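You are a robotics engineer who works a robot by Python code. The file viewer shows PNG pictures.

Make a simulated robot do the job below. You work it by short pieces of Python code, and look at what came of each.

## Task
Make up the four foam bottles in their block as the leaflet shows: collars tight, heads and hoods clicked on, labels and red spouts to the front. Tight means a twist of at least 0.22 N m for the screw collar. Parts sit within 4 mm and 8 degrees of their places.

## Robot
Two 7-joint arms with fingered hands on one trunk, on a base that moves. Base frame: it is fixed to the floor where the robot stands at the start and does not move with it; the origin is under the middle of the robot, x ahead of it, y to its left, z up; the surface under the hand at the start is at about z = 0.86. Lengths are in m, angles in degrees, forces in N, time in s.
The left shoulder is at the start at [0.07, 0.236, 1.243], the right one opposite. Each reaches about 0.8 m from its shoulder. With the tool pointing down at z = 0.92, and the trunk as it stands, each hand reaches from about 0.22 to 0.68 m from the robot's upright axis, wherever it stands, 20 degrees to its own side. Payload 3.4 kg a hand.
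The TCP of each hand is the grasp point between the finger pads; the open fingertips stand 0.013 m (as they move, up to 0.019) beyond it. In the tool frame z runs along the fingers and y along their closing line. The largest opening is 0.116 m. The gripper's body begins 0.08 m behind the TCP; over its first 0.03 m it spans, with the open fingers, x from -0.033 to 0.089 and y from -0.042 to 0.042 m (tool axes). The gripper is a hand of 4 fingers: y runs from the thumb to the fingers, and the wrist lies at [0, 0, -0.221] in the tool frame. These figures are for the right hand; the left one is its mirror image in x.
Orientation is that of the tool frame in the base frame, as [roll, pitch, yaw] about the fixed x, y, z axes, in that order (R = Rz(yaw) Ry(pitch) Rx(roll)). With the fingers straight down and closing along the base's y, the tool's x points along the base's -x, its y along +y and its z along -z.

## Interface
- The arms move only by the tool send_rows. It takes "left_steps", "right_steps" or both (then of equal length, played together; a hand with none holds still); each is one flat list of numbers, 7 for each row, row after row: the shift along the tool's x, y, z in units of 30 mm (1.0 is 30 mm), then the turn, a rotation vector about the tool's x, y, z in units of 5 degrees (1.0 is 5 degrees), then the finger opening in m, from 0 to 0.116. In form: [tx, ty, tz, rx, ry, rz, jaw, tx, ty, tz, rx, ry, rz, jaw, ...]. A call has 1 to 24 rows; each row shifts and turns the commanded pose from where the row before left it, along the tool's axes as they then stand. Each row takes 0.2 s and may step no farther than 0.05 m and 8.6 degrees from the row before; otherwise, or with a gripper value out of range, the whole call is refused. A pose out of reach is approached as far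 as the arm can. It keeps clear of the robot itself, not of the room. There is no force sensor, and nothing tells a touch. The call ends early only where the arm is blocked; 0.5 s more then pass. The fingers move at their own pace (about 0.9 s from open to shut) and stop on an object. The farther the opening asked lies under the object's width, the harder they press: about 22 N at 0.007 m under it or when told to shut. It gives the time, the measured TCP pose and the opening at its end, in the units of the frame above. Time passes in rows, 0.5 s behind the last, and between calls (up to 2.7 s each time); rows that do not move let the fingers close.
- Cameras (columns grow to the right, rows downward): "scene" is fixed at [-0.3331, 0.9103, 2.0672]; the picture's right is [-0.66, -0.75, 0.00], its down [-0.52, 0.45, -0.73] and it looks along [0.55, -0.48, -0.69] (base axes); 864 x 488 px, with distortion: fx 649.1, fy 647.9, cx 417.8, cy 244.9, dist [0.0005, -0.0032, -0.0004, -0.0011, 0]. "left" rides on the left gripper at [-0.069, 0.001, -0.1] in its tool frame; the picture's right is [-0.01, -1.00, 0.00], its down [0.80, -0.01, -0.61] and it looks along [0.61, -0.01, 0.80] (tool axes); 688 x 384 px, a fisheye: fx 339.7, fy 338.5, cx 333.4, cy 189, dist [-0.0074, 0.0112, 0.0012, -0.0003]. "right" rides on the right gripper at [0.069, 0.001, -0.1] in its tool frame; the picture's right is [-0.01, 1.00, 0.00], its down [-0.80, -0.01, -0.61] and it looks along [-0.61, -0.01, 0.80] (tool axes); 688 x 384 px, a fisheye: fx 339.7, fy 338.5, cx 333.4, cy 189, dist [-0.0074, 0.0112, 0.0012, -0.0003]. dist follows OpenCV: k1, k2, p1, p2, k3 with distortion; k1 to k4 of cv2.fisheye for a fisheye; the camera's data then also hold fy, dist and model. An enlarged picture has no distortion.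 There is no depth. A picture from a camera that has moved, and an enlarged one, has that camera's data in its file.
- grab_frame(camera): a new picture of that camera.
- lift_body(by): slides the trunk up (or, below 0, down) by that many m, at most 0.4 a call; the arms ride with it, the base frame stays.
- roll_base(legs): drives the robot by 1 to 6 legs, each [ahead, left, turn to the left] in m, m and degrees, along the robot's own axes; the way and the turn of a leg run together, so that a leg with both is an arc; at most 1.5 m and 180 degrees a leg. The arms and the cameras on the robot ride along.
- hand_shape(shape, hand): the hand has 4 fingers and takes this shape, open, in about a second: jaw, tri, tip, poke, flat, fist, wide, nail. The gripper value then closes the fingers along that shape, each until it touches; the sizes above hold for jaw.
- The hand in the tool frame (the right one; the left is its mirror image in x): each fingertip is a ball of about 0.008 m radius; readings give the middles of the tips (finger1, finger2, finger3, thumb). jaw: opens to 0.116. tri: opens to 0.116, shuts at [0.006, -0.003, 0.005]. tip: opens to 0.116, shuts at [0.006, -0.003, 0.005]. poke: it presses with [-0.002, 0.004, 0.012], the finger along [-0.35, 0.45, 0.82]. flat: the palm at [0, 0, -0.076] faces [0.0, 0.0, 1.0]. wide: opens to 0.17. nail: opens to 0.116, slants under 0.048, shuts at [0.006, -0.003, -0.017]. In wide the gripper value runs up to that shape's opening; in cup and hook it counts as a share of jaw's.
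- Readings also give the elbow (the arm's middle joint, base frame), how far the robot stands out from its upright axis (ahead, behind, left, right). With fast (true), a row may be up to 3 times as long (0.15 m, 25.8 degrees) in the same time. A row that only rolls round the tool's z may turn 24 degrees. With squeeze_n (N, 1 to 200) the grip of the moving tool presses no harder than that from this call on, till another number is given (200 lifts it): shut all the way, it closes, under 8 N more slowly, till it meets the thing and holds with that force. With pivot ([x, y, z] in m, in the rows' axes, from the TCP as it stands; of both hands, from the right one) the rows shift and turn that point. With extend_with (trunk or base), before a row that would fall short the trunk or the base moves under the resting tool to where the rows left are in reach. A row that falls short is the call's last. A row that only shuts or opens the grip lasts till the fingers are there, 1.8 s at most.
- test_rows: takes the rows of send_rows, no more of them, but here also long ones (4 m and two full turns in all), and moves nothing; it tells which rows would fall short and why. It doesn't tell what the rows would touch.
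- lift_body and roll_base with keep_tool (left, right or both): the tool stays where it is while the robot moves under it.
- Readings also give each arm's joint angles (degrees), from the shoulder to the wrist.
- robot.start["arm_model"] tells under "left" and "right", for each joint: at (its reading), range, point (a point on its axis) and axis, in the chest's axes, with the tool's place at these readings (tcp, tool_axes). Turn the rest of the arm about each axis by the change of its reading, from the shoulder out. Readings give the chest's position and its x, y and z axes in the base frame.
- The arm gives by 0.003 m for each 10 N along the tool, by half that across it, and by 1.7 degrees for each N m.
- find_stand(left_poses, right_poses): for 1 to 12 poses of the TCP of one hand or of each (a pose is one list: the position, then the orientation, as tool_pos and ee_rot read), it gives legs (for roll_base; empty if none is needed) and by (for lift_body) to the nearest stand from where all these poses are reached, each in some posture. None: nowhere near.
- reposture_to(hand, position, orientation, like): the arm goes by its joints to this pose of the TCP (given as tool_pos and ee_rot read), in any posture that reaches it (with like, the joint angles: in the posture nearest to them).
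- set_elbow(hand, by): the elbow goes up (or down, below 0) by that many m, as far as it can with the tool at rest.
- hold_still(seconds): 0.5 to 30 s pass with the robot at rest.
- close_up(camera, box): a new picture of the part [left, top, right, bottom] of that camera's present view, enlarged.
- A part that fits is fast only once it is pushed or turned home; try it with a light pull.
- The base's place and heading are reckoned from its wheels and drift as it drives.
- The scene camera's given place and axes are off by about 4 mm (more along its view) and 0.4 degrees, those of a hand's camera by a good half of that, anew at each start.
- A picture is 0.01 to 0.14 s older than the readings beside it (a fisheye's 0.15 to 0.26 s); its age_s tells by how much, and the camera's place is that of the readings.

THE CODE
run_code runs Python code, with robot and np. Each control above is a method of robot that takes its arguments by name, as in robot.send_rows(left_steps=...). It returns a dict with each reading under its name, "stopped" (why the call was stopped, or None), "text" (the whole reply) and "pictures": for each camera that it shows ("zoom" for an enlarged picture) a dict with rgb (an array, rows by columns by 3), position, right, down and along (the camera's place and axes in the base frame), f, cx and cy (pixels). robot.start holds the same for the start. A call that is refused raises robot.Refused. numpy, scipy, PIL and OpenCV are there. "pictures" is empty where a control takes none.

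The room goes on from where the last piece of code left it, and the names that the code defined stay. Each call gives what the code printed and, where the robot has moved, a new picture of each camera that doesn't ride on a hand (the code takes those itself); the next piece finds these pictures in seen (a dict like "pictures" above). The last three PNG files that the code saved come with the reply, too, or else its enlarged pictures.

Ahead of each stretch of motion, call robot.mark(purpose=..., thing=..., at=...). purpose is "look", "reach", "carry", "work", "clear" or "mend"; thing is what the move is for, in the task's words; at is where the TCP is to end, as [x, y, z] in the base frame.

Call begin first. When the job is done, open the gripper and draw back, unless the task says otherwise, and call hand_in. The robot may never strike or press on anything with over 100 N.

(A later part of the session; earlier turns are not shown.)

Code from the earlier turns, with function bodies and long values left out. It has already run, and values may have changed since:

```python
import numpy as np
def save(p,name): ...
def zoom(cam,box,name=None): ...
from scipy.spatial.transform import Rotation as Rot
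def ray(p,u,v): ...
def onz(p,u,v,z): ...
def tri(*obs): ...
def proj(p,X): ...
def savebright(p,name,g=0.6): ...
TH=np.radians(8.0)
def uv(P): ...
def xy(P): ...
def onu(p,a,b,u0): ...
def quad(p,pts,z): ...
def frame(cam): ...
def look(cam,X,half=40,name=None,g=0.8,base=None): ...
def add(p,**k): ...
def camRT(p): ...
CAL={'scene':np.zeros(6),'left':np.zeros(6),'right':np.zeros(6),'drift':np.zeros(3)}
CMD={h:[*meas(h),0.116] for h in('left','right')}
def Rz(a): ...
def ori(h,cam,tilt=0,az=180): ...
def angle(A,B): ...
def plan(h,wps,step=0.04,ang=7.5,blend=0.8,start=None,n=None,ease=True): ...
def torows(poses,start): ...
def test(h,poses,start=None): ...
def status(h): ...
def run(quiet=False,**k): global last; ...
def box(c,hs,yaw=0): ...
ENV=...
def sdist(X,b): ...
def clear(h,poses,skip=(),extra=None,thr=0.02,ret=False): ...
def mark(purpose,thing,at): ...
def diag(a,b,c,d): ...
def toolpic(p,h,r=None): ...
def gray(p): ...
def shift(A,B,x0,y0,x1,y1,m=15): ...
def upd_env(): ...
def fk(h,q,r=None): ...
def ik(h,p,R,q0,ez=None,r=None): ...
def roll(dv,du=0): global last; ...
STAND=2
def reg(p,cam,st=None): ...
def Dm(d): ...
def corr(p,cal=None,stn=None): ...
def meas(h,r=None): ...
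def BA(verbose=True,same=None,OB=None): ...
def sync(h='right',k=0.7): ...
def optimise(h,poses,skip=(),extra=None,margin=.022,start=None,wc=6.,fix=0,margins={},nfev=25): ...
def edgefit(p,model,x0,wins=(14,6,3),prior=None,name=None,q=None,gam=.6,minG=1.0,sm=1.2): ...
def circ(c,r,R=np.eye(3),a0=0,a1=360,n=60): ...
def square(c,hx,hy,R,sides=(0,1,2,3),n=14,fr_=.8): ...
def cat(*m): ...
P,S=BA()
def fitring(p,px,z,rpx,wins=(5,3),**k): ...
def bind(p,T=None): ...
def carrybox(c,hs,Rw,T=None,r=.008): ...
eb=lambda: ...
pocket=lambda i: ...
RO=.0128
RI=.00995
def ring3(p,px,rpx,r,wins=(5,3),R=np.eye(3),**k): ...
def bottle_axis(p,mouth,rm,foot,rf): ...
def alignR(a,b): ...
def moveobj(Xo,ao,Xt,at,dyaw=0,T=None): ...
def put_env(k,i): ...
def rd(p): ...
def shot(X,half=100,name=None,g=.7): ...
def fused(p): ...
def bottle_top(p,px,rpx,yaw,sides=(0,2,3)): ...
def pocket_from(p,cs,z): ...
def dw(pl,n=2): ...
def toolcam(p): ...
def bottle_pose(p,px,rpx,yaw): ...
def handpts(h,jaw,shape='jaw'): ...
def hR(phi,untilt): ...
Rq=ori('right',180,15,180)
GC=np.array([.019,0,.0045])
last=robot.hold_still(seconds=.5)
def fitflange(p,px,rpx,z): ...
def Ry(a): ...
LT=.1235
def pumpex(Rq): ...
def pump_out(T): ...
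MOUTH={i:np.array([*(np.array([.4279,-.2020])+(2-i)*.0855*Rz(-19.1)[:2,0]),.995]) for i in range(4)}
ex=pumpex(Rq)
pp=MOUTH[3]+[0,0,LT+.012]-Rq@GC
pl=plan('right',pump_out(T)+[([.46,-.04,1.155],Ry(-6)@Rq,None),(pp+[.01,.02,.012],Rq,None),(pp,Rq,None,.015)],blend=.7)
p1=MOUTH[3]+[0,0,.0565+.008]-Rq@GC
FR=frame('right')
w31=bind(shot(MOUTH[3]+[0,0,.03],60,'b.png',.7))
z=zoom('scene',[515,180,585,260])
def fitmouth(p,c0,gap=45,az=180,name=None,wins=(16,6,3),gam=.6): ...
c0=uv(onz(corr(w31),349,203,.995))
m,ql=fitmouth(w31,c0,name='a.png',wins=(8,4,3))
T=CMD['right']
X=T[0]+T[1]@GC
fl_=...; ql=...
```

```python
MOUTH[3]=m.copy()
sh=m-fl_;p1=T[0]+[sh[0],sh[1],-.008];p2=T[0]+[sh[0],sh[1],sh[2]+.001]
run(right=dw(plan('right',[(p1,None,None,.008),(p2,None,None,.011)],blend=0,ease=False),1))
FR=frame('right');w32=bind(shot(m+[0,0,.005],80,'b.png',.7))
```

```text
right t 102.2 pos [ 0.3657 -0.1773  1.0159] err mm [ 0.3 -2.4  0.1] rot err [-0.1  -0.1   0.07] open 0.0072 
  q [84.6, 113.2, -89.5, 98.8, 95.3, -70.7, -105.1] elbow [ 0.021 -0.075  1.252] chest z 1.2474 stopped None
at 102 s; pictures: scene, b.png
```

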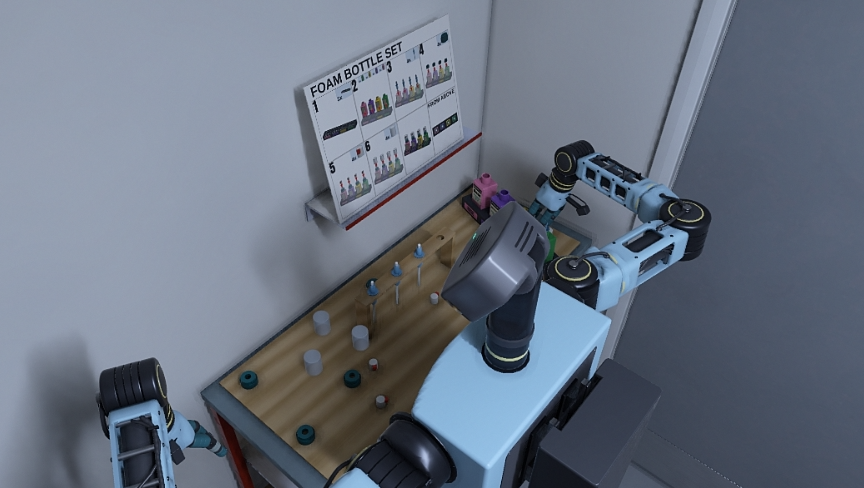

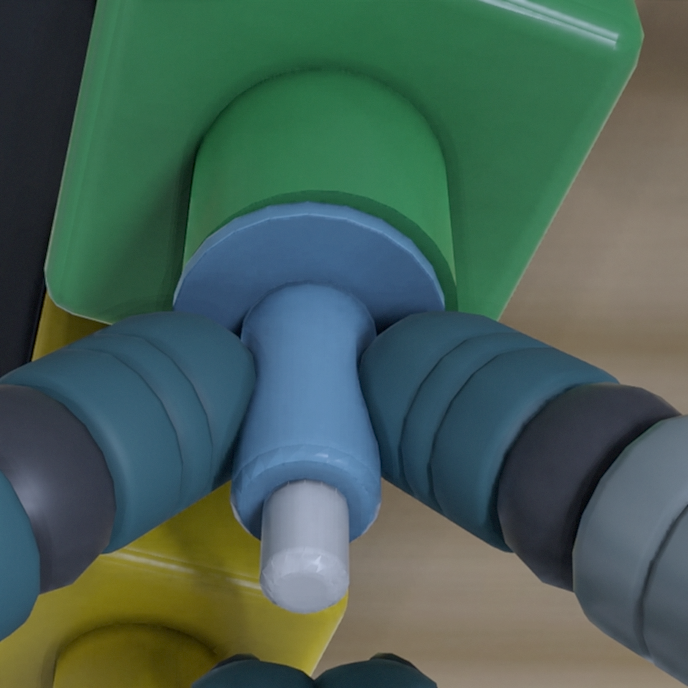

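```python
ZF=.993
def to_pump(k,i_done):
    global FR
    PM=uv(P[k]);gp=np.array([PM[0],PM[1],1.0035])-Rq@GC;pre=gp+[-.004,0,.04]
    c=list(CMD['right']);o=(c[0],c[1],.036)
    ENV['in%d'%i_done]=box([*MOUTH[i_done][:2],1.012],[.006,.006,.016])
    pl=[o]+plan('right',[(o[0]+[-.003,0,.05],None,None,.03),(pre+[-.03,-.03,.02],Rq,None),(pre,Rq,None,.025)],start=o,blend=1.)
    b=clear('right',pl,ret=True);print({k:v for k,v in b.items() if v[0]<.012})
    assert min(v[0] for v in b.values())>0.001
    mark('reach','pump',gp);run(right=dw(pl))
    FR=frame('right');w=bind(shot([*PM[:2],1.0],70))
    x,ql=edgefit(w,lambda x:circ([x[0],x[1],ZF],x[2],a0=50,a1=310),[PM[0],PM[1],.0124],wins=(25,10,4,3),prior=lambda x:np.array([(x[2]-.0124)/.0001]),name='b.png');print('flange',x,ql)
    return x
xf=to_pump('pump2',3)
```

```text
{'greenN': (0.0062, 0, [0.019, 0.026, 0.005]), 'in3': (0.0109, 1, [0.019, -0.026, 0.005])}
right t 106.2 pos [0.5403 0.0948 1.053 ] err mm [1.  2.  0.2] rot err [-0.19 -0.1   0.04] open 0.0354 
  q [83.5, 70.9, -79.2, 106.6, 80.4, -82.8, -54.0] elbow [ 0.219 -0.061  1.238] chest z 1.2486 stopped None
flange [0.5266 0.0924 0.0123] (0.31, 1.0)
at 106 s; pictures: scene, b.png
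```

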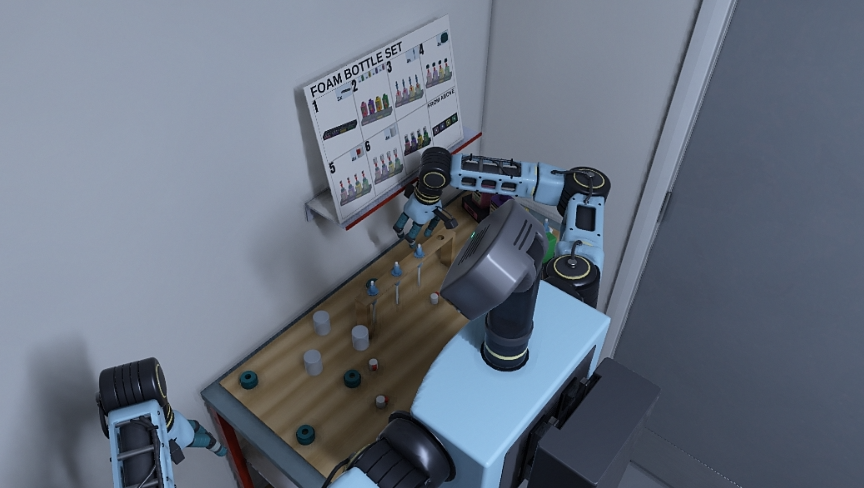

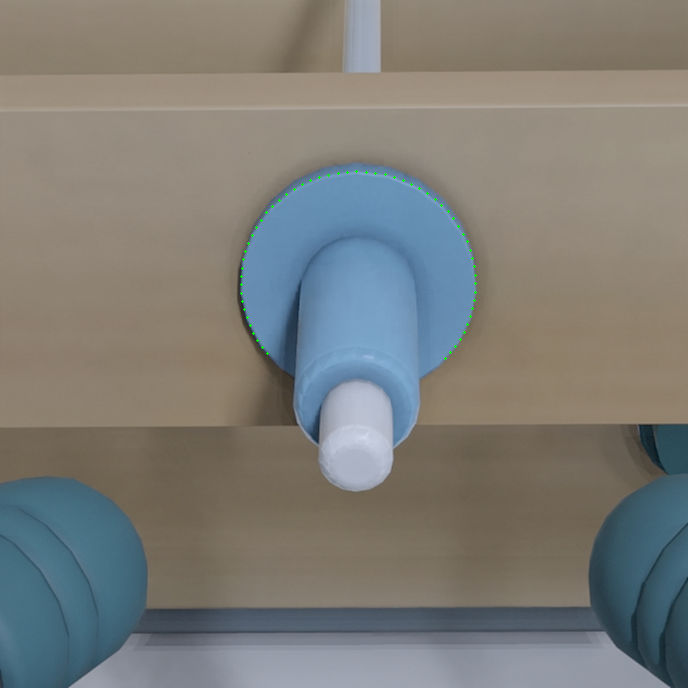

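```python
def grab_pump(xf):
    gp=np.array([xf[0]+.0003,xf[1],1.0035])-Rq@GC
    run(right=plan('right',[(gp,Rq,None,.018)])+[(gp,Rq,.036),(gp,Rq,0.),(gp,Rq,0.)],squeeze_n=10);print(last['right_fingertips'])
    assert .004<last['right_opening']<.013
def carry_pump(i,k,Rd=None):
    global FR
    Rd=Rq if Rd is None else Rd
    T=list(CMD['right']);ex=pumpex(Rq);ENV.pop(k,None)
    pp=MOUTH[i]+[0,0,LT+.012]-Rd@GC
    pl=plan('right',pump_out(T)+[([.47,T[0][1]-.06,1.157],Ry(-6)@Rq,None),(pp+[0,.03,.014],Rd,None),(pp,Rd,None,.015)],blend=.7)
    b=clear('right',pl,extra=ex,skip=('rack',),ret=True);print({k:v for k,v in b.items() if v[0]<.015});assert min(v[0] for v in b.values())>0.004
    t=test('right',pl);assert t.startswith('every'),t
    mark('carry','pump',pp-[0,0,.12]);run(right=pl)
    FR=frame('right');savebright(FR,'a.png',.6)
grab_pump(xf);carry_pump(2,'pump2')
```

```text
right t 109.3 pos [0.5435 0.093  1.0103] err mm [-0.6  0.6 -2.5] rot err [-0.19 -0.2   0.04] open 0.0059 
  q [78.9, 70.5, -81.1, 105.7, 77.1, -77.1, -53.8] elbow [ 0.217 -0.061  1.23 ] chest z 1.2486 stopped None
[[0.0192, 0.0127, 0.0045], [-0.0193, 0.0062, 0.0053], [-0.0188, -0.0081, 0.004], [0.0199, -0.0138, 0.0034]]
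{'shelf': (0.0092, 0, [-0.032, 0.0, -0.14]), 'yellowN': (0.0105, 16, [0.05, -0.0, 0.121])}
right t 114.0 pos [ 0.4467 -0.2022  1.14  ] err mm [ 1.7 -0.2  0.2] rot err [-0.1  -0.3  -0.13] open 0.0064 
  q [84.1, 91.4, -63.4, 74.1, 88.7, -95.2, -106.8] elbow [ 0.123 -0.087  1.256] chest z 1.2426 stopped None
at 114 s; pictures: scene, a.png
```

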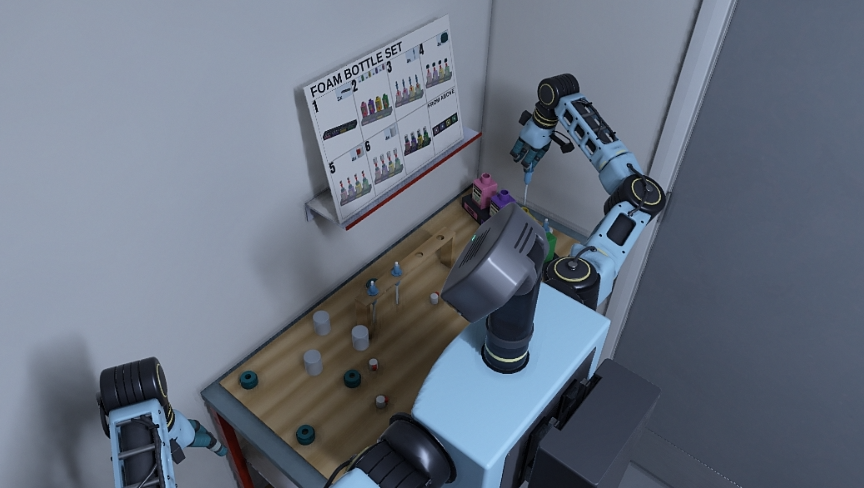

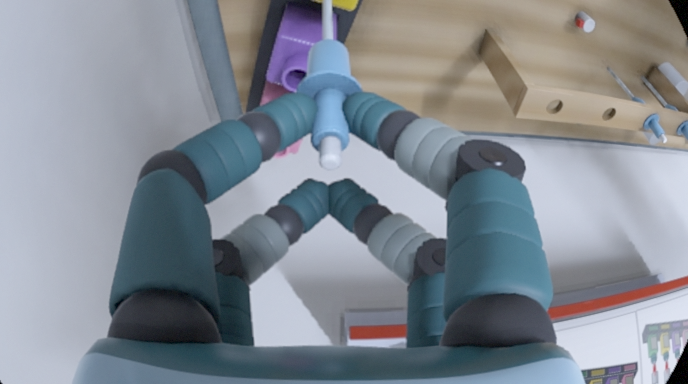

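```python
def sil(cam,X,ax,r,s0,s1,n=14):
    s=np.linspace(s0,s1,n)[:,None];C=X+s*ax;w=np.cross(ax,C-cam);w/=np.linalg.norm(w,axis=1)[:,None]
    A=np.vstack([C+r*w,C-r*w]);return A,A+1e-4*ax
def pump_pose(name=None):
    T=CMD['right'];X=T[0]+T[1]@GC;up=T[1]@Rq.T@[0,0,1.];side=T[1][:,1];fw=np.cross(side,up)
    w=bind(zoom('right',[240,0,424,184]));cam=uv(corr(w)['position'])
    def pose(x):
        ax=up+x[1]*10*side;ax/=np.linalg.norm(ax);return X+x[0]*side,ax
    def model(x):
        C,ax=pose(x);return cat(sil(cam,C,ax,.00245,-.085,-.058),sil(cam,C,ax,.0081,-.036,-.022),sil(cam,C,ax,.0034,.013,.018,8))
    x,ql=edgefit(w,model,[0,0],wins=(22,8,4),name=name);C,ax=pose(x);print('pump',C,ax,ql);return C,ax
C,ax=pump_pose('a.png')
```

```text
pump [ 0.4279 -0.2024  1.1305] [-0.      0.021   0.9998] (0.62, 0.54)
at 114 s; pictures: a.png
```

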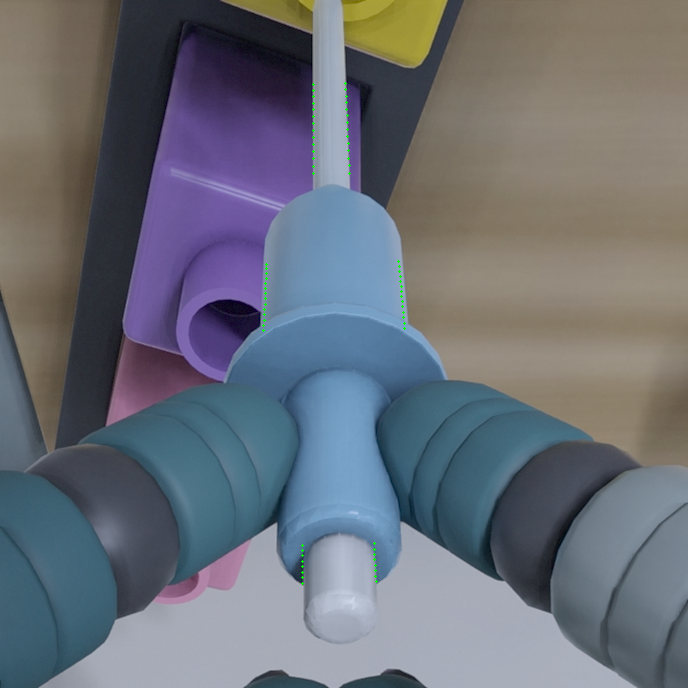

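```python
def pump_pose(name=None):
    T=CMD['right'];X=T[0]+T[1]@GC;up=T[1]@Rq.T@[0,0,1.];side=T[1][:,1]
    w=bind(zoom('right',[240,0,424,184]));cam=uv(corr(w)['position'])
    def pose(x):
        ax=up+x[1]*10*side;ax/=np.linalg.norm(ax);return X+x[0]*side,ax
    def model(x):
        C,ax=pose(x);return cat(sil(cam,C,ax,x[2],-.095,-.06),sil(cam,C,ax,x[3],-.036,-.022),sil(cam,C,ax,x[4],.013,.018,8))
    x,ql=edgefit(w,model,[0,0,.0024,.0085,.0032],wins=(22,8,4),name=name,prior=lambda x:(x[2:]-[.0024,.0085,.0032])/.0001);C,ax=pose(x);print('pump',C,ax,x[2:],ql);return C,ax
def pump_in(i,C,ax,az=180):
    global FR
    pa_,Ra=moveobj(C,ax,MOUTH[i]+[0,0,LT+.006],[0,0,1]);p1=pa_-[0,0,LT+.006-.0645]
    T0=list(CMD['right']);loc=T0[1].T@(C-T0[0])
    run(right=dw([(pa_,Ra,0.)]+plan('right',[(p1,None,None,.02)],start=(pa_,Ra,0.))))
    return measure_in(i,loc,az)
def measure_in(i,loc,az=180):
    global FR
    FR=frame('right');w=bind(shot(MOUTH[i]+[0,0,.03],60))
    m,ql=fitmouth(w,MOUTH[i],az=az,name='b.png',wins=(22,10,4,3));T=CMD['right'];X=T[0]+T[1]@loc
    f_,q2=edgefit(w,lambda x:circ(x,.0124,a0=az-75,a1=az+75),X-[0,0,.011],wins=(14,5,3),prior=lambda x:np.array([(x[2]-X[2]+.0108)/.0003]));print('mouth',m,ql,'flange',f_,q2,'pinch',X)
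    return m,f_
def pump_seat(i,m,f_):
    global FR
    MOUTH[i]=m.copy();T=CMD['right'];sh=m-f_;p1=T[0]+[sh[0],sh[1],-.008];p2=T[0]+[sh[0],sh[1],sh[2]+.001]
    run(right=plan('right',[(p1,None,None,.008),(p2,None,None,.011)],blend=0,ease=False))
    FR=frame('right');shot(m+[0,0,.005],80,'c.png',.7)
C,ax=pump_pose();m,f_=pump_in(2,C,ax)
```

```text
pump [ 0.4279 -0.2023  1.1305] [-0.      0.0212  0.9998] [0.0025 0.0085 0.0034] (0.12, 0.9)
right t 115.6 pos [ 0.4459 -0.2011  1.0674] err mm [ 0.8  0.8 -1.4] rot err [ 0.04 -0.1  -0.17] open 0.0064 
  q [76.4, 95.2, -70.8, 77.0, 95.6, -81.7, -107.4] elbow [ 0.103 -0.087  1.25 ] chest z 1.2426 stopped None
mouth [ 0.4277 -0.2034  0.9928] (0.2, 0.96) flange [ 0.4352 -0.2023  1.038 ] (1.31, 0.33) pinch [ 0.4279 -0.202   1.0595]
at 116 s; pictures: scene, b.png
```

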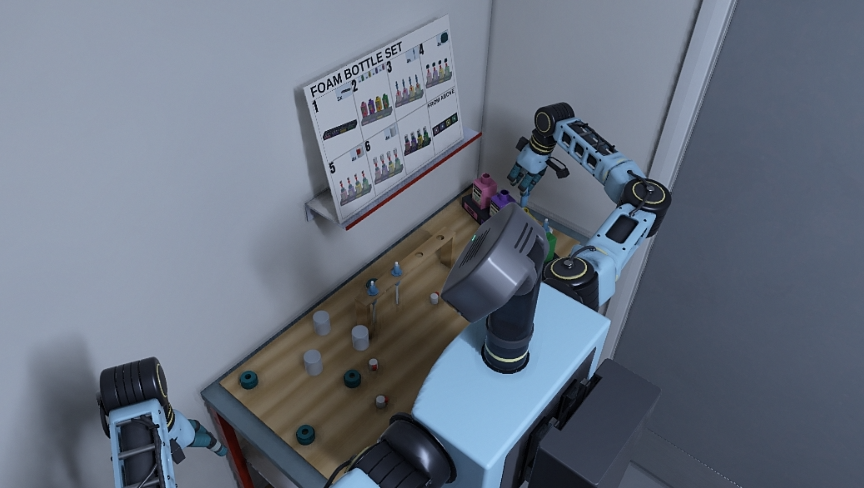

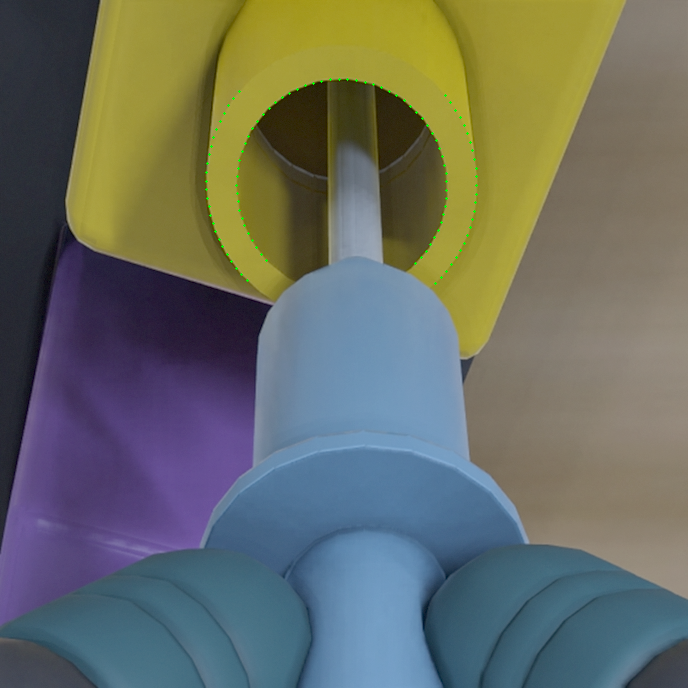

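```python
def measure_in(i,loc,az=180):
    global FR
    FR=frame('right');w=bind(shot(MOUTH[i]+[0,0,.03],60))
    m,ql=fitmouth(w,MOUTH[i],az=az,name='b.png',wins=(22,10,4,3));T=CMD['right'];X=T[0]+T[1]@loc;zf=X[2]-.0103
    f_,q2=edgefit(w,lambda x:circ([x[0],x[1],zf],.0124,a0=az-75,a1=az+75),X[:2],wins=(20,6,3),name='a.png');f_=np.array([*f_,zf]);print('mouth',m,ql,'flange',f_,q2,'pinch',X)
    return m,f_
m,f_=measure_in(2,GC)
assert np.linalg.norm((f_-m)[:2])<.004
pump_seat(2,m,f_)
```

```text
mouth [ 0.4277 -0.2034  0.9928] (0.2, 0.96) flange [ 0.4296 -0.202   1.0492] (0.84, 0.77) pinch [ 0.4279 -0.2017  1.0595]
right t 117.3 pos [ 0.443  -0.2021  1.0154] err mm [-0.2  1.2  2.1] rot err [ 0.04 -0.2  -0.17] open 0.0072 
  q [71.5, 95.7, -76.2, 77.2, 98.8, -71.8, -108.9] elbow [ 0.107 -0.084  1.249] chest z 1.2427 stopped None
at 117 s; pictures: scene, b.png, a.png, c.png
```

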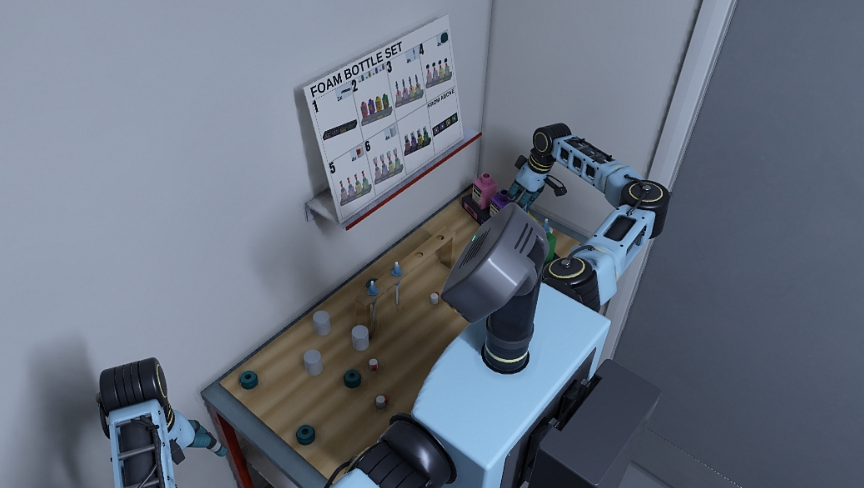

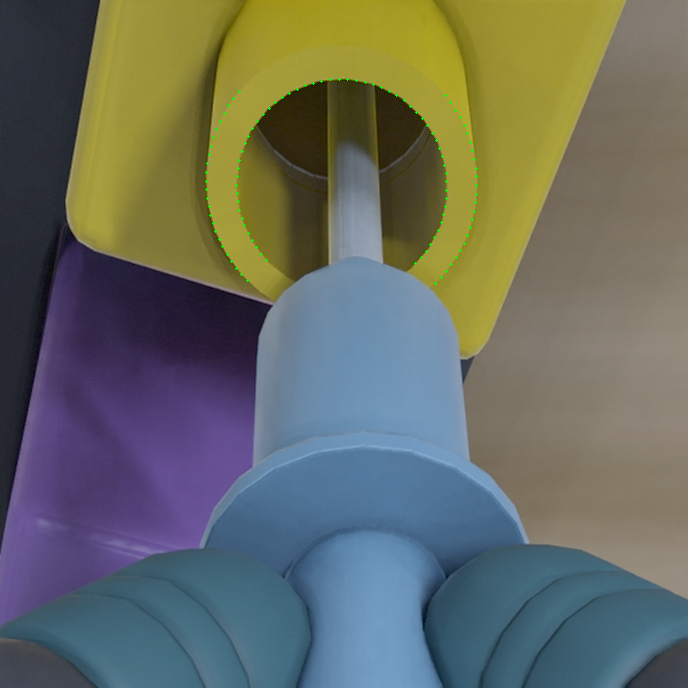

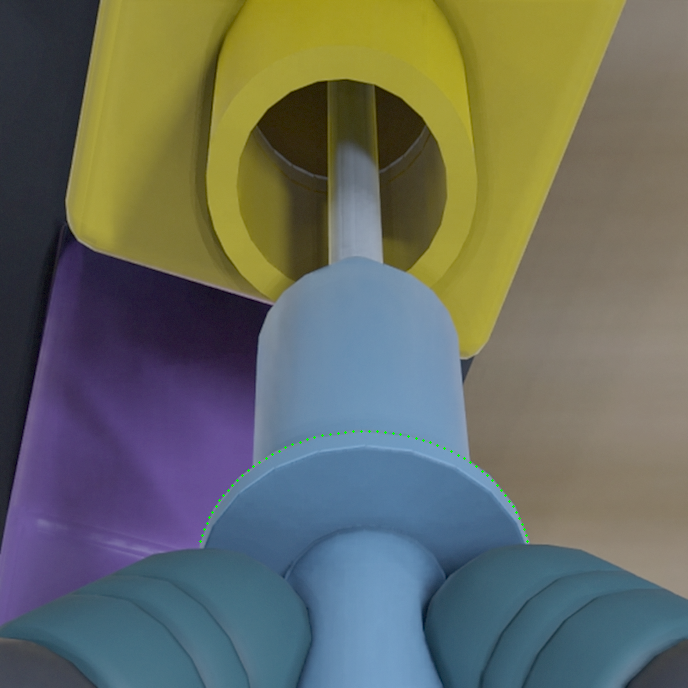

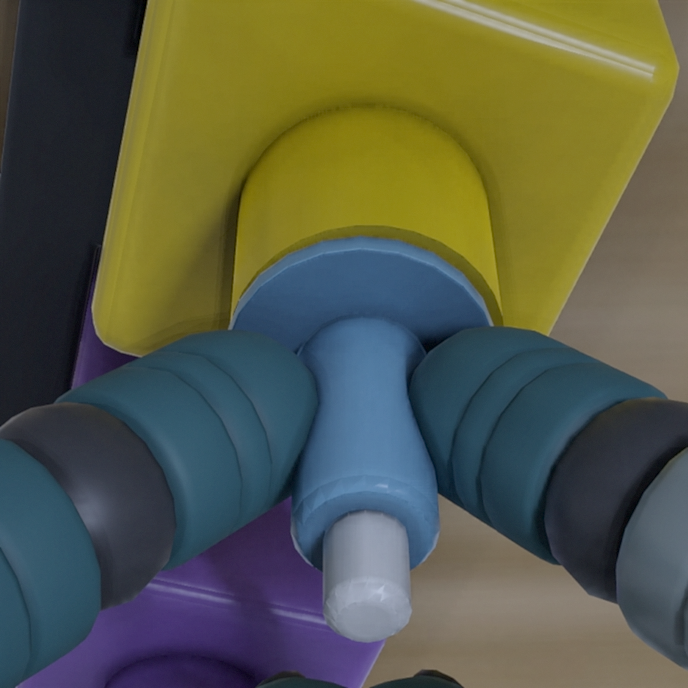

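```python
xf=to_pump('pump4',2)
def pumpR(az,lean,laz):
    a=np.radians(laz);L=Rot.from_rotvec(np.radians(lean)*np.array([-np.sin(a),np.cos(a),0])).as_matrix();return L@ori('right',az,15,az),L@[0,0,1.]
for i in (0,1):
  for az in (165,180,200,220):
    for lean,laz in ((0,0),(8,240),(12,220)):
        ps=[]
        for L,f in ((.135,1),(.11,1),(.09,.6),(.065,0),(.04,0),(.012,0)):
            R,ax=pumpR(az,lean*f,laz);ps.append((MOUTH[i]+L*ax-R@GC,R,.008))
        b=clear('right',ps,ret=True);print(i,az,lean,{k:b[k][:2] for k in('shelf','leaflet','side','back')})
```

```text
{'yellowN': (0.004, 0, [0.019, 0.026, 0.005]), 'in2': (0.0106, 0, [0.019, -0.026, 0.005])}
right t 122.8 pos [0.5408 0.25   1.0514] err mm [ 2.4 -1.6 -1.4] rot err [ 0.19 -0.1  -0.06] open 0.0365 
  q [79.7, 47.9, -74.3, 108.5, 72.9, -91.7, -31.5] elbow [0.304 0.007 1.217] chest z 1.2455 stopped None
flange [0.5246 0.2518 0.0124] (0.3, 1.0)
0 165 0 {'shelf': (0.0058, 0), 'leaflet': (0.0429, 0), 'side': (0.047, 0), 'back': (0.0598, 0)}
0 165 8 {'shelf': (0.0172, 3), 'leaflet': (0.0545, 3), 'side': (0.0241, 0), 'back': (0.0598, 3)}
0 165 12 {'shelf': (0.0172, 3), 'leaflet': (0.0545, 3), 'side': (0.0216, 0), 'back': (0.0598, 3)}
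0 180 0 {'shelf': (0.0076, 0), 'leaflet': (0.0446, 0), 'side': (0.0517, 5), 'back': (0.0617, 5)}
0 180 8 {'shelf': (0.0236, 2), 'leaflet': (0.061, 3), 'side': (0.0211, 0), 'back': (0.0617, 5)}
0 180 12 {'shelf': (0.024, 3), 'leaflet': (0.061, 3), 'side': (0.0167, 0), 'back': (0.0617, 5)}
0 200 0 {'shelf': (0.0024, 1), 'leaflet': (0.0392, 0), 'side': (0.0501, 5), 'back': (0.0569, 5)}
0 200 8 {'shelf': (0.0192, 2), 'leaflet': (0.0586, 2), 'side': (0.0075, 0), 'back': (0.0569, 5)}
0 200 12 {'shelf': (0.0202, 2), 'leaflet': (0.0601, 2), 'side': (0.0031, 0), 'back': (0.0569, 5)}
0 220 0 {'shelf': (0.0031, 1), 'leaflet': (0.0412, 0), 'side': (0.0383, 0), 'back': (0.0472, 0)}
0 220 8 {'shelf': (0.0203, 2), 'leaflet': (0.0618, 2), 'side': (-0.0045, 0), 'back': (0.0472, 3)}
0 220 12 {'shelf': (0.0218, 2), 'leaflet': (0.0626, 3), 'side': (-0.0089, 0), 'back': (0.0472, 3)}
1 165 0 {'shelf': (0.009, 1), 'leaflet': (0.0467, 0), 'side': (0.075, 0), 'back': (0.1406, 0)}
1 165 8 {'shelf': (0.0225, 2), 'leaflet': (0.0661, 2), 'side': (0.0521, 0), 'back': (0.1406, 3)}
1 165 12 {'shelf': (0.026, 3), 'leaflet': (0.0687, 3), 'side': (0.0496, 0), 'back': (0.1406, 3)}
1 180 0 {'shelf': (0.0168, 0), 'leaflet': (0.0519, 0), 'side': (0.0796, 0), 'back': (0.1425, 5)}
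1 180 8 {'shelf': (0.0305, 2), 'leaflet': (0.0698, 2), 'side': (0.0491, 0), 'back': (0.1425, 5)}
1 180 12 {'shelf': (0.0313, 3), 'leaflet': (0.0716, 3), 'side': (0.0446, 0), 'back': (0.1425, 5)}
1 200 0 {'shelf': (0.0254, 0), 'leaflet': (0.0636, 0), 'side': (0.078, 0), 'back': (0.1377, 5)}
1 200 8 {'shelf': (0.0397, 4), 'leaflet': (0.0789, 3), 'side': (0.0355, 0), 'back': (0.1377, 5)}
1 200 12 {'shelf': (0.0397, 4), 'leaflet': (0.0789, 3), 'side': (0.0311, 0), 'back': (0.1377, 5)}
1 220 0 {'shelf': (0.0291, 0), 'leaflet': (0.0736, 0), 'side': (0.0663, 0), 'back': (0.128, 0)}
1 220 8 {'shelf': (0.0393, 4), 'leaflet': (0.0818, 4), 'side': (0.0235, 0), 'back': (0.128, 3)}
1 220 12 {'shelf': (0.0393, 4), 'leaflet': (0.0818, 4), 'side': (0.0191, 0), 'back': (0.128, 3)}
at 123 s; pictures: scene, b.png
```

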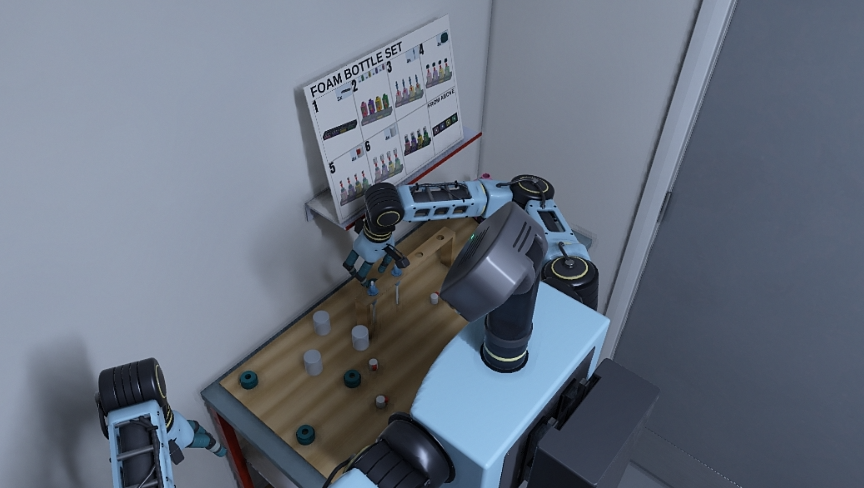

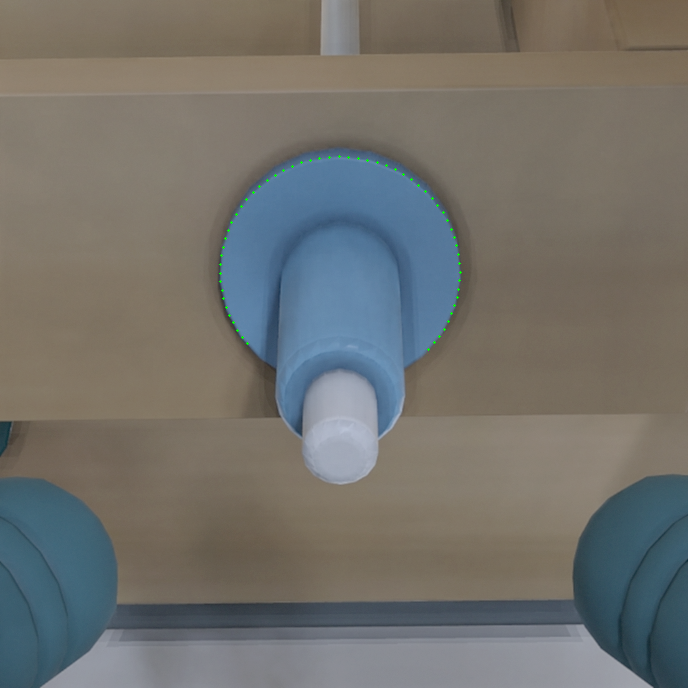

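```python
grab_pump(xf)
T=list(CMD['right']);ENV.pop('pump4')
pl=plan('right',pump_out(T)+[([.47,.19,1.16],Ry(-6)@Rq,None),([.465,.08,1.16],Rz(5)@Rq,None)],blend=.7)
clear('right',pl,extra=pumpex(Rq),skip=('rack',))
mark('carry','pump',MOUTH[1]+[.018,0,.02]);run(right=pl)
def roll(dv,du=0):
    global last,STAND
    before=last;hd=np.radians(before['robot x, y, heading'][2])-TH
    last=robot.roll_base(legs=[[float(du*np.cos(hd)+dv*np.sin(hd)),float(-du*np.sin(hd)+dv*np.cos(hd)),0.0]])
    CAL['D'][STAND+1]=CAL['D'][STAND].copy();STAND+=1
    sync(k=1.);b=last['robot x, y, heading'];print('base',uv([b[0],b[1],0]),b[2],last['stopped']);status('right')
roll(-.18)
Rd=ori('right',190,15,190);pp=MOUTH[1]+[0,0,LT+.016]-Rd@GC
pl=plan('right',[(pp+[-.03,.02,.012],Rd,None),(pp,Rd,None,.02)]);clear('right',pl,extra=pumpex(Rq))
run(right=dw(pl))
FR=frame('right');savebright(FR,'a.png',.6);C,ax=pump_pose('b.png')
z=zoom('scene',[470,150,540,230]);savebright(z,'c.png',.7)
```

```text
right t 126.1 pos [0.5419 0.2509 1.0105] err mm [-0.2 -0.9 -2.3] rot err [ 0.19 -0.1   0.04] open 0.0049 
  q [75.6, 47.9, -76.5, 107.9, 68.8, -87.4, -31.3] elbow [0.302 0.003 1.2  ] chest z 1.2455 stopped None
[[0.0189, 0.0133, 0.0036], [-0.0186, 0.0042, 0.0038], [-0.0187, -0.0071, 0.0045], [0.0186, -0.0101, 0.0041]]
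clear: {'shelf': (0.0112, 0, [-0.032, 0.0, -0.14]), 'table': (0.019, 0, [0.05, -0.0, 0.121]), 'legL': (0.0192, 0, [0.029, -0.0, 0.043])}
right t 129.7 pos [0.4659 0.0777 1.1586] err mm [ 0.9 -2.3 -1.4] rot err [-0.26 -0.32  0.01] open 0.0038 
  q [84.2, 81.2, -59.3, 117.6, 92.5, -99.5, -58.8] elbow [ 0.17  -0.081  1.254] chest z 1.2456 stopped None
base [0.0286 0.2445 0.    ] 8.1 None
right t 131.8 pos [ 0.4631 -0.0991  1.159 ] err mm [ 0. -0.  0.] rot err [-0.  0.  0.] open 0.0038 
  q [84.1, 81.1, -59.3, 117.5, 92.6, -99.5, -58.7] elbow [ 0.167 -0.256  1.251] chest z 1.2451 stopped None
clear: {'purpleN': (0.0145, 5, [0.05, -0.0, 0.121])}
right t 133.5 pos [ 0.5242 -0.2255  1.1419] err mm [-1.4  1.5 -1.9] rot err [ 0.11 -0.08 -0.08] open 0.0038 
  q [80.7, 78.1, -59.1, 87.8, 87.4, -96.5, -91.1] elbow [ 0.182 -0.249  1.244] chest z 1.2451 stopped None
pump [ 0.5084 -0.2286  1.1345] [-0.0003  0.0016  1.    ] [0.0025 0.0089 0.0041] (0.55, 0.68)
at 133 s; pictures: scene, a.png, b.png, c.png
```

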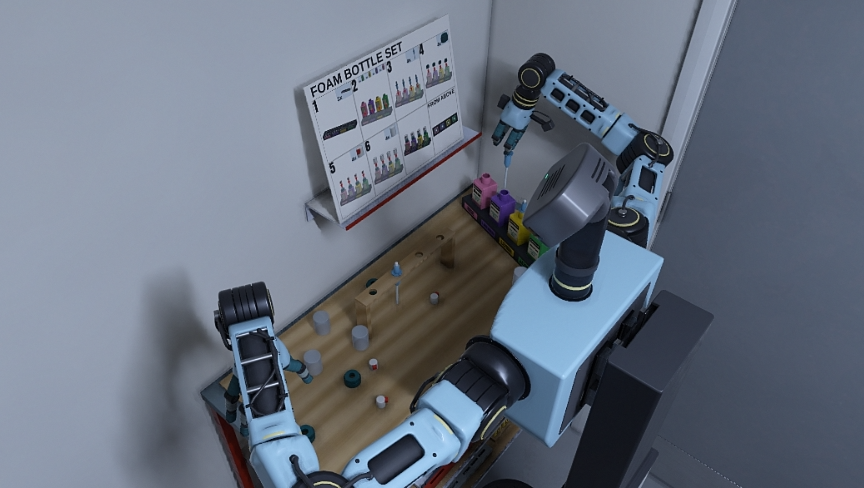

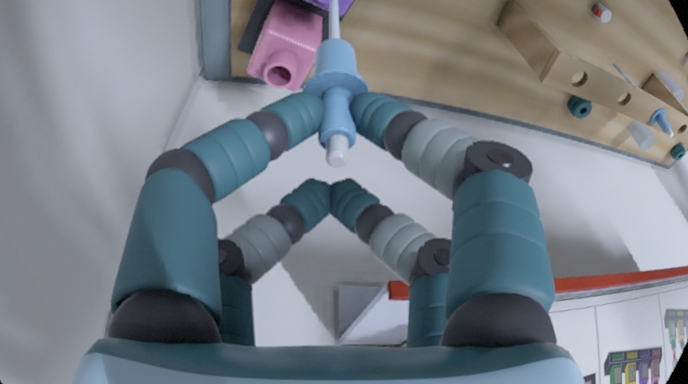

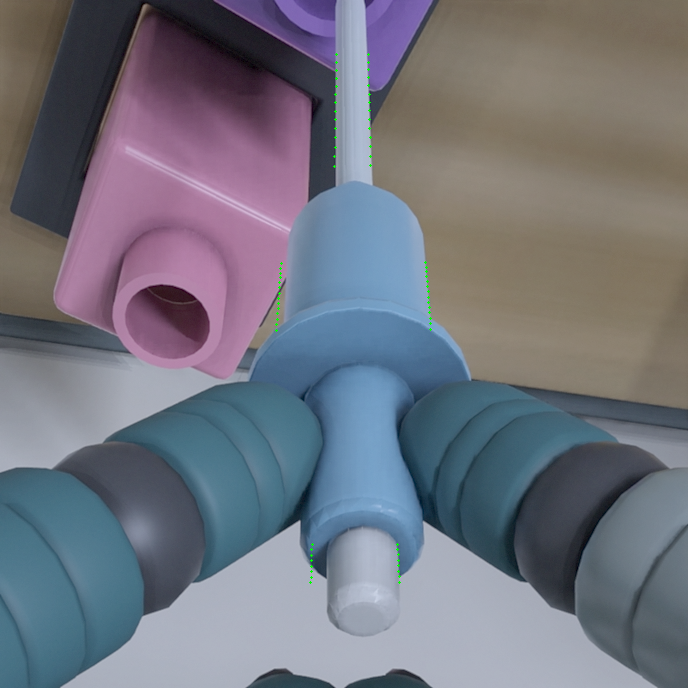

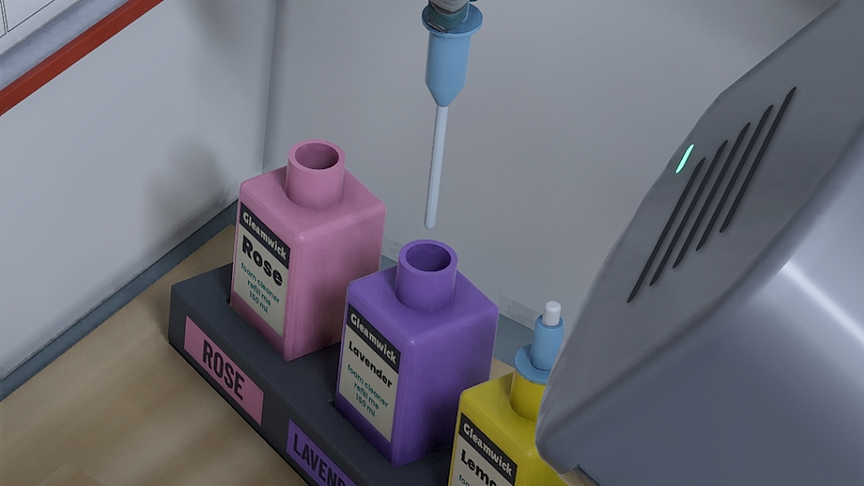

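```python
def pump_pose(name=None):
    T=CMD['right'];X=T[0]+T[1]@GC;up=T[1]@Rq.T@[0,0,1.];side=T[1][:,1]
    w=bind(zoom('right',[240,0,424,184]));cam=uv(corr(w)['position'])
    def pose(x):
        ax=up+x[1]*10*side;ax/=np.linalg.norm(ax);return X+x[0]*side,ax
    def model(x):
        C,ax=pose(x);return cat(sil(cam,C,ax,.0025,-.095,-.06),sil(cam,C,ax,.0085,-.036,-.022),sil(cam,C,ax,.0034,.013,.018,8))
    best=max((edgefit(w,model,[o_,0],wins=(14,6,3)) for o_ in(-.002,0,.002)),key=lambda r:r[1][1])
    x,ql=edgefit(w,model,best[0],wins=(3,),name=name);C,ax=pose(x);print('pump',C,ax,ql);return C,ax,w
C,ax,w=pump_pose()
mp,ql=ring3(w,(168,319),54,RO,wins=(8,4,3));print('pink mouth',mp,ql,'map',MOUTH[0],uv(onz(corr(w),168,319,.995)))
```

```text
pump [ 0.5083 -0.228   1.1345] [-0.0016  0.0089  1.    ] (0.29, 0.88)
pink mouth [ 0.5911 -0.2587  0.9948] (0.13, 0.83) map [ 0.5895 -0.258   0.995 ] [ 0.59   -0.2585  0.995 ]
at 133 s; pictures: 276_zoom.png
```

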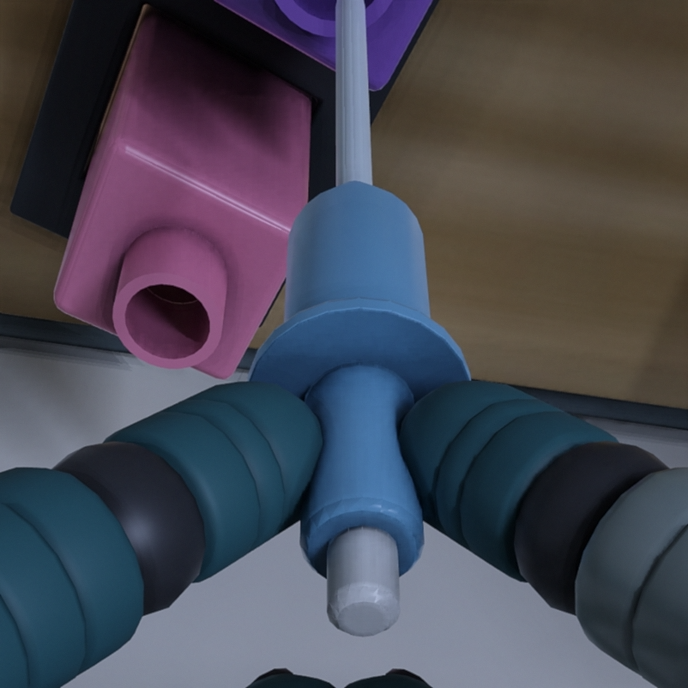

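```python
MOUTH[0]=mp.copy();MOUTH[1]=MOUTH[1]+[.001,-.0007,0]
m,f_=pump_in(1,C,ax,az=190)
assert np.linalg.norm((f_-m)[:2])<.004 and abs(m[2]-.995)<.004
pump_seat(1,m,f_)
```

```text
right t 135.1 pos [ 0.5279 -0.2283  1.0683] err mm [ 0.9  1.5 -0.4] rot err [-0.18  0.27 -0.2 ] open 0.0038 
  q [71.5, 81.0, -62.5, 89.7, 88.0, -84.4, -91.9] elbow [ 0.166 -0.255  1.239] chest z 1.2451 stopped None
mouth [ 0.5094 -0.2294  0.9922] (0.22, 0.96) flange [ 0.5109 -0.2304  1.0492] (0.64, 0.83) pinch [ 0.5097 -0.2307  1.0595]
right t 136.9 pos [ 0.5253 -0.2281  1.0159] err mm [-0.3  0.6  3.2] rot err [-0.28  0.26 -0.23] open 0.0039 
  q [65.4, 81.6, -65.2, 90.4, 87.5, -75.7, -91.8] elbow [ 0.164 -0.255  1.228] chest z 1.2455 stopped None
at 137 s; pictures: scene, b.png, a.png, c.png
```

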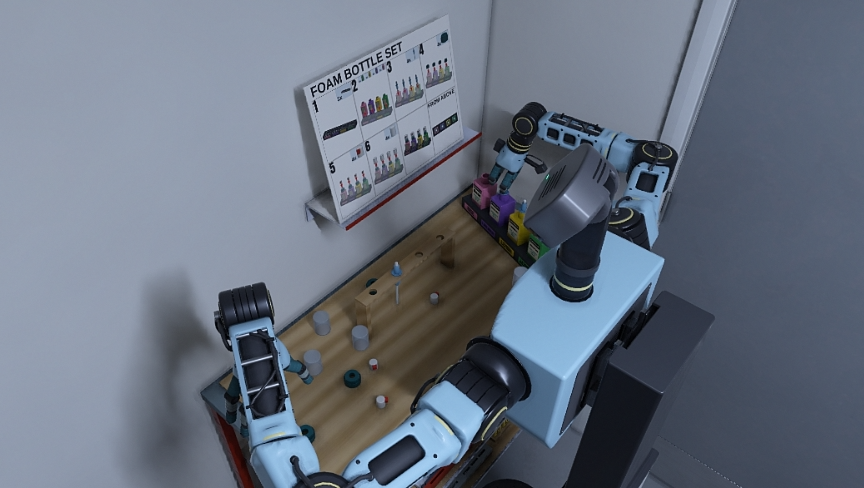

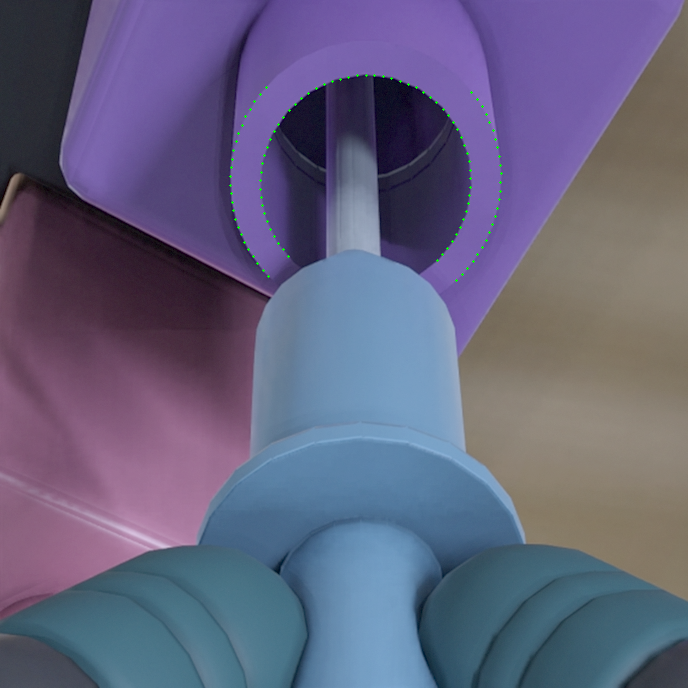

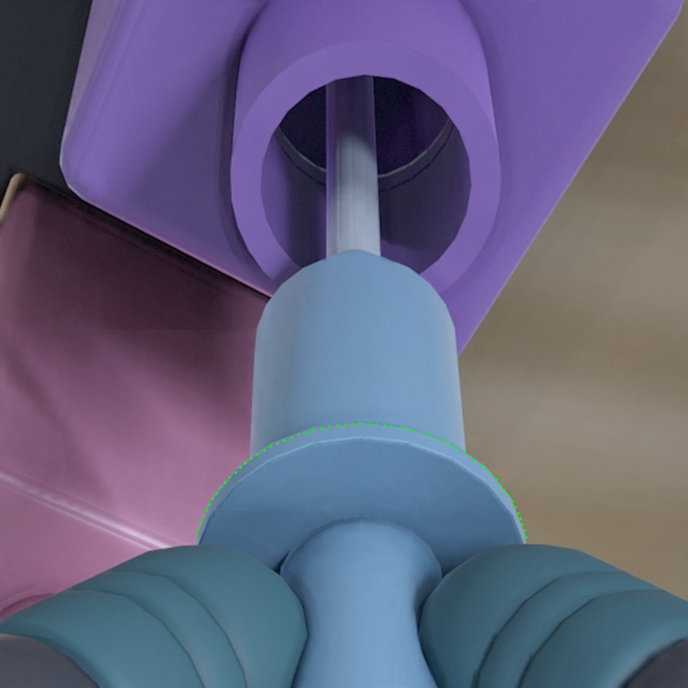

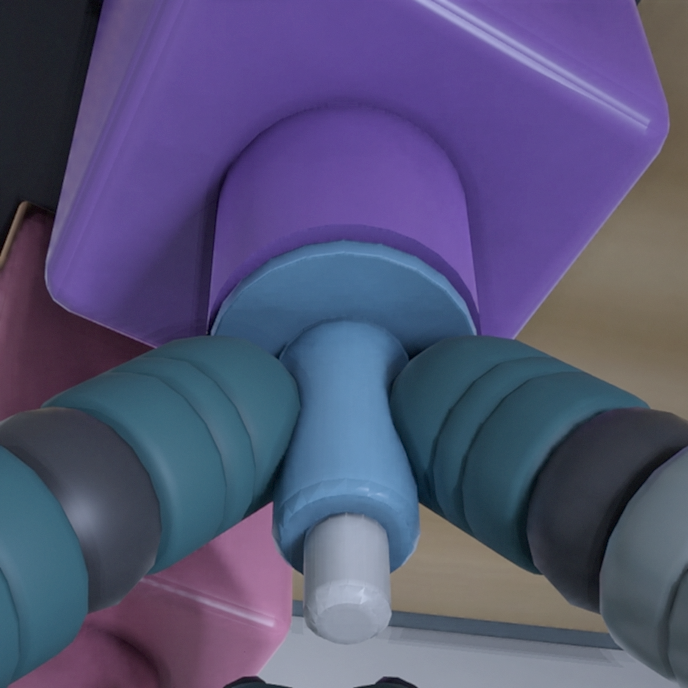

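```python
xf=to_pump('pump3',1)
grab_pump(xf)
T=list(CMD['right']);ENV.pop('pump3');ex=pumpex(Rq)
Rl,axl=pumpR(177,7,250);pp=MOUTH[0]+(LT+.012)*axl-Rl@GC
pl=plan('right',pump_out(T)+[([.47,T[0][1]-.08,1.165],Ry(-6)@Rq,None),([.47,-.2,1.18],Rl,None),([.53,-.275,1.175],Rl,None,.035),(pp+[-.005,0,.012],Rl,None,.03),(pp,Rl,None,.015)],blend=.7,step=.045)
pl=optimise('right',pl,extra=ex,skip=('rack','table','legL','legR'),fix=6,margin=.018,margins={'pinkN':.005})
clear('right',pl,extra=ex,skip=('rack',),thr=.022);print(test('right',pl))
```

```text
{'purpleN': (0.0017, 0, [0.019, 0.026, 0.005]), 'in1': (0.0084, 1, [0.019, 0.026, 0.005])}
right t 142.1 pos [0.542  0.1749 1.0529] err mm [3.1 2.9 0.1] rot err [-0.29 -0.    0.11] open 0.0366 
  q [80.0, 28.9, -75.0, 100.1, 68.7, -96.1, -22.7] elbow [ 0.35  -0.094  1.213] chest z 1.247 stopped None
flange [0.526  0.171  0.0124] (0.28, 1.0)
right t 145.8 pos [0.5463 0.1712 1.0132] err mm [2.9 0.2 0.4] rot err [-0.29 -0.    0.01] open 0.006 
  q [76.3, 29.6, -77.2, 99.2, 65.0, -91.9, -23.4] elbow [ 0.346 -0.098  1.189] chest z 1.247 stopped None
[[0.0187, 0.0128, 0.005], [-0.0185, 0.0056, 0.0036], [-0.0191, -0.0061, 0.0041], [0.0197, -0.0115, 0.004]]
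max step 0.043 3.7 rows 23
clear: {'shelf': (0.0099, 1, [-0.032, 0.0, -0.14]), 'table': (0.0192, 0, [0.05, -0.0, 0.121]), 'pinkN': (0.0102, 22, [0.05, -0.0, 0.121]), 'in1': (0.0181, 17, [0.05, -0.0, 0.121])}
every row is in reach
right fingertips at the last pose, as now bent (base frame): [[0.617, -0.177, 1.132], [0.654, -0.182, 1.143], [0.655, -0.193, 1.141], [0.619, -0.2, 1.13]]
at 146 s; pictures: scene, b.png
```

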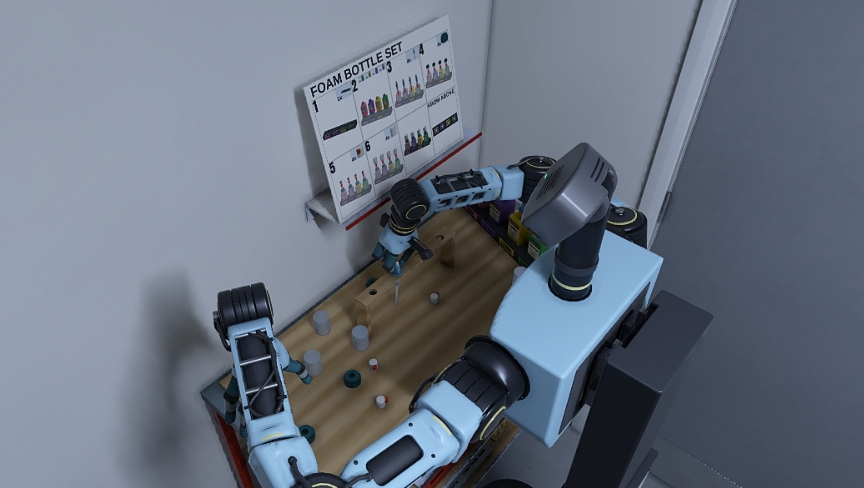

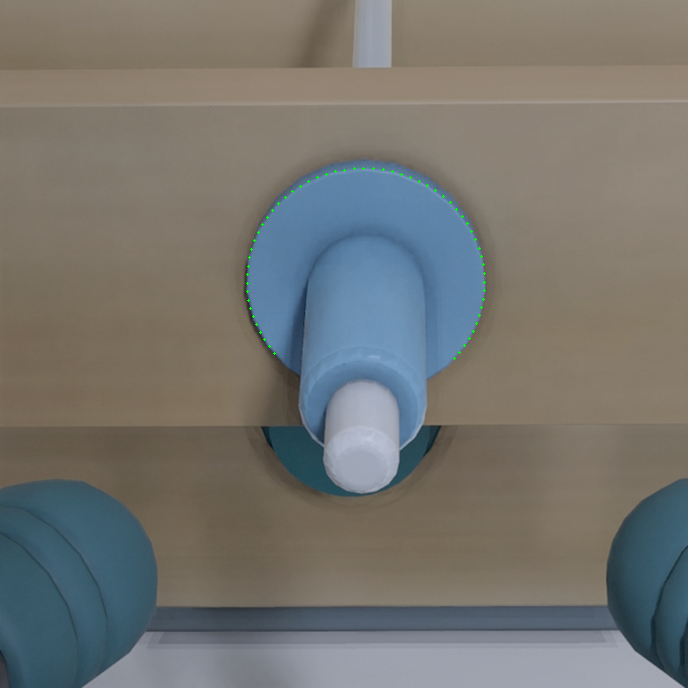

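```python
mark('carry','pump',MOUTH[0]+[.018,0,.02]);run(right=dw(pl,1))
FR=frame('right');savebright(FR,'a.png',.6);C,ax,w=pump_pose('b.png')
z=zoom('scene',[455,115,545,200]);savebright(z,'c.png',.7)
```

```text
right t 151.6 pos [ 0.6008 -0.2747  1.1393] err mm [-1.5  1.4  0.2] rot err [-0.28  0.06 -0.17] open 0.0058 
  q [87.1, 60.6, -60.1, 52.9, 80.1, -94.4, -95.5] elbow [ 0.254 -0.212  1.254] chest z 1.2464 stopped None
pump [ 0.5855 -0.2727  1.1295] [-0.0416 -0.1134  0.9927] (0.3, 0.54)
at 152 s; pictures: scene, a.png, b.png, c.png
```

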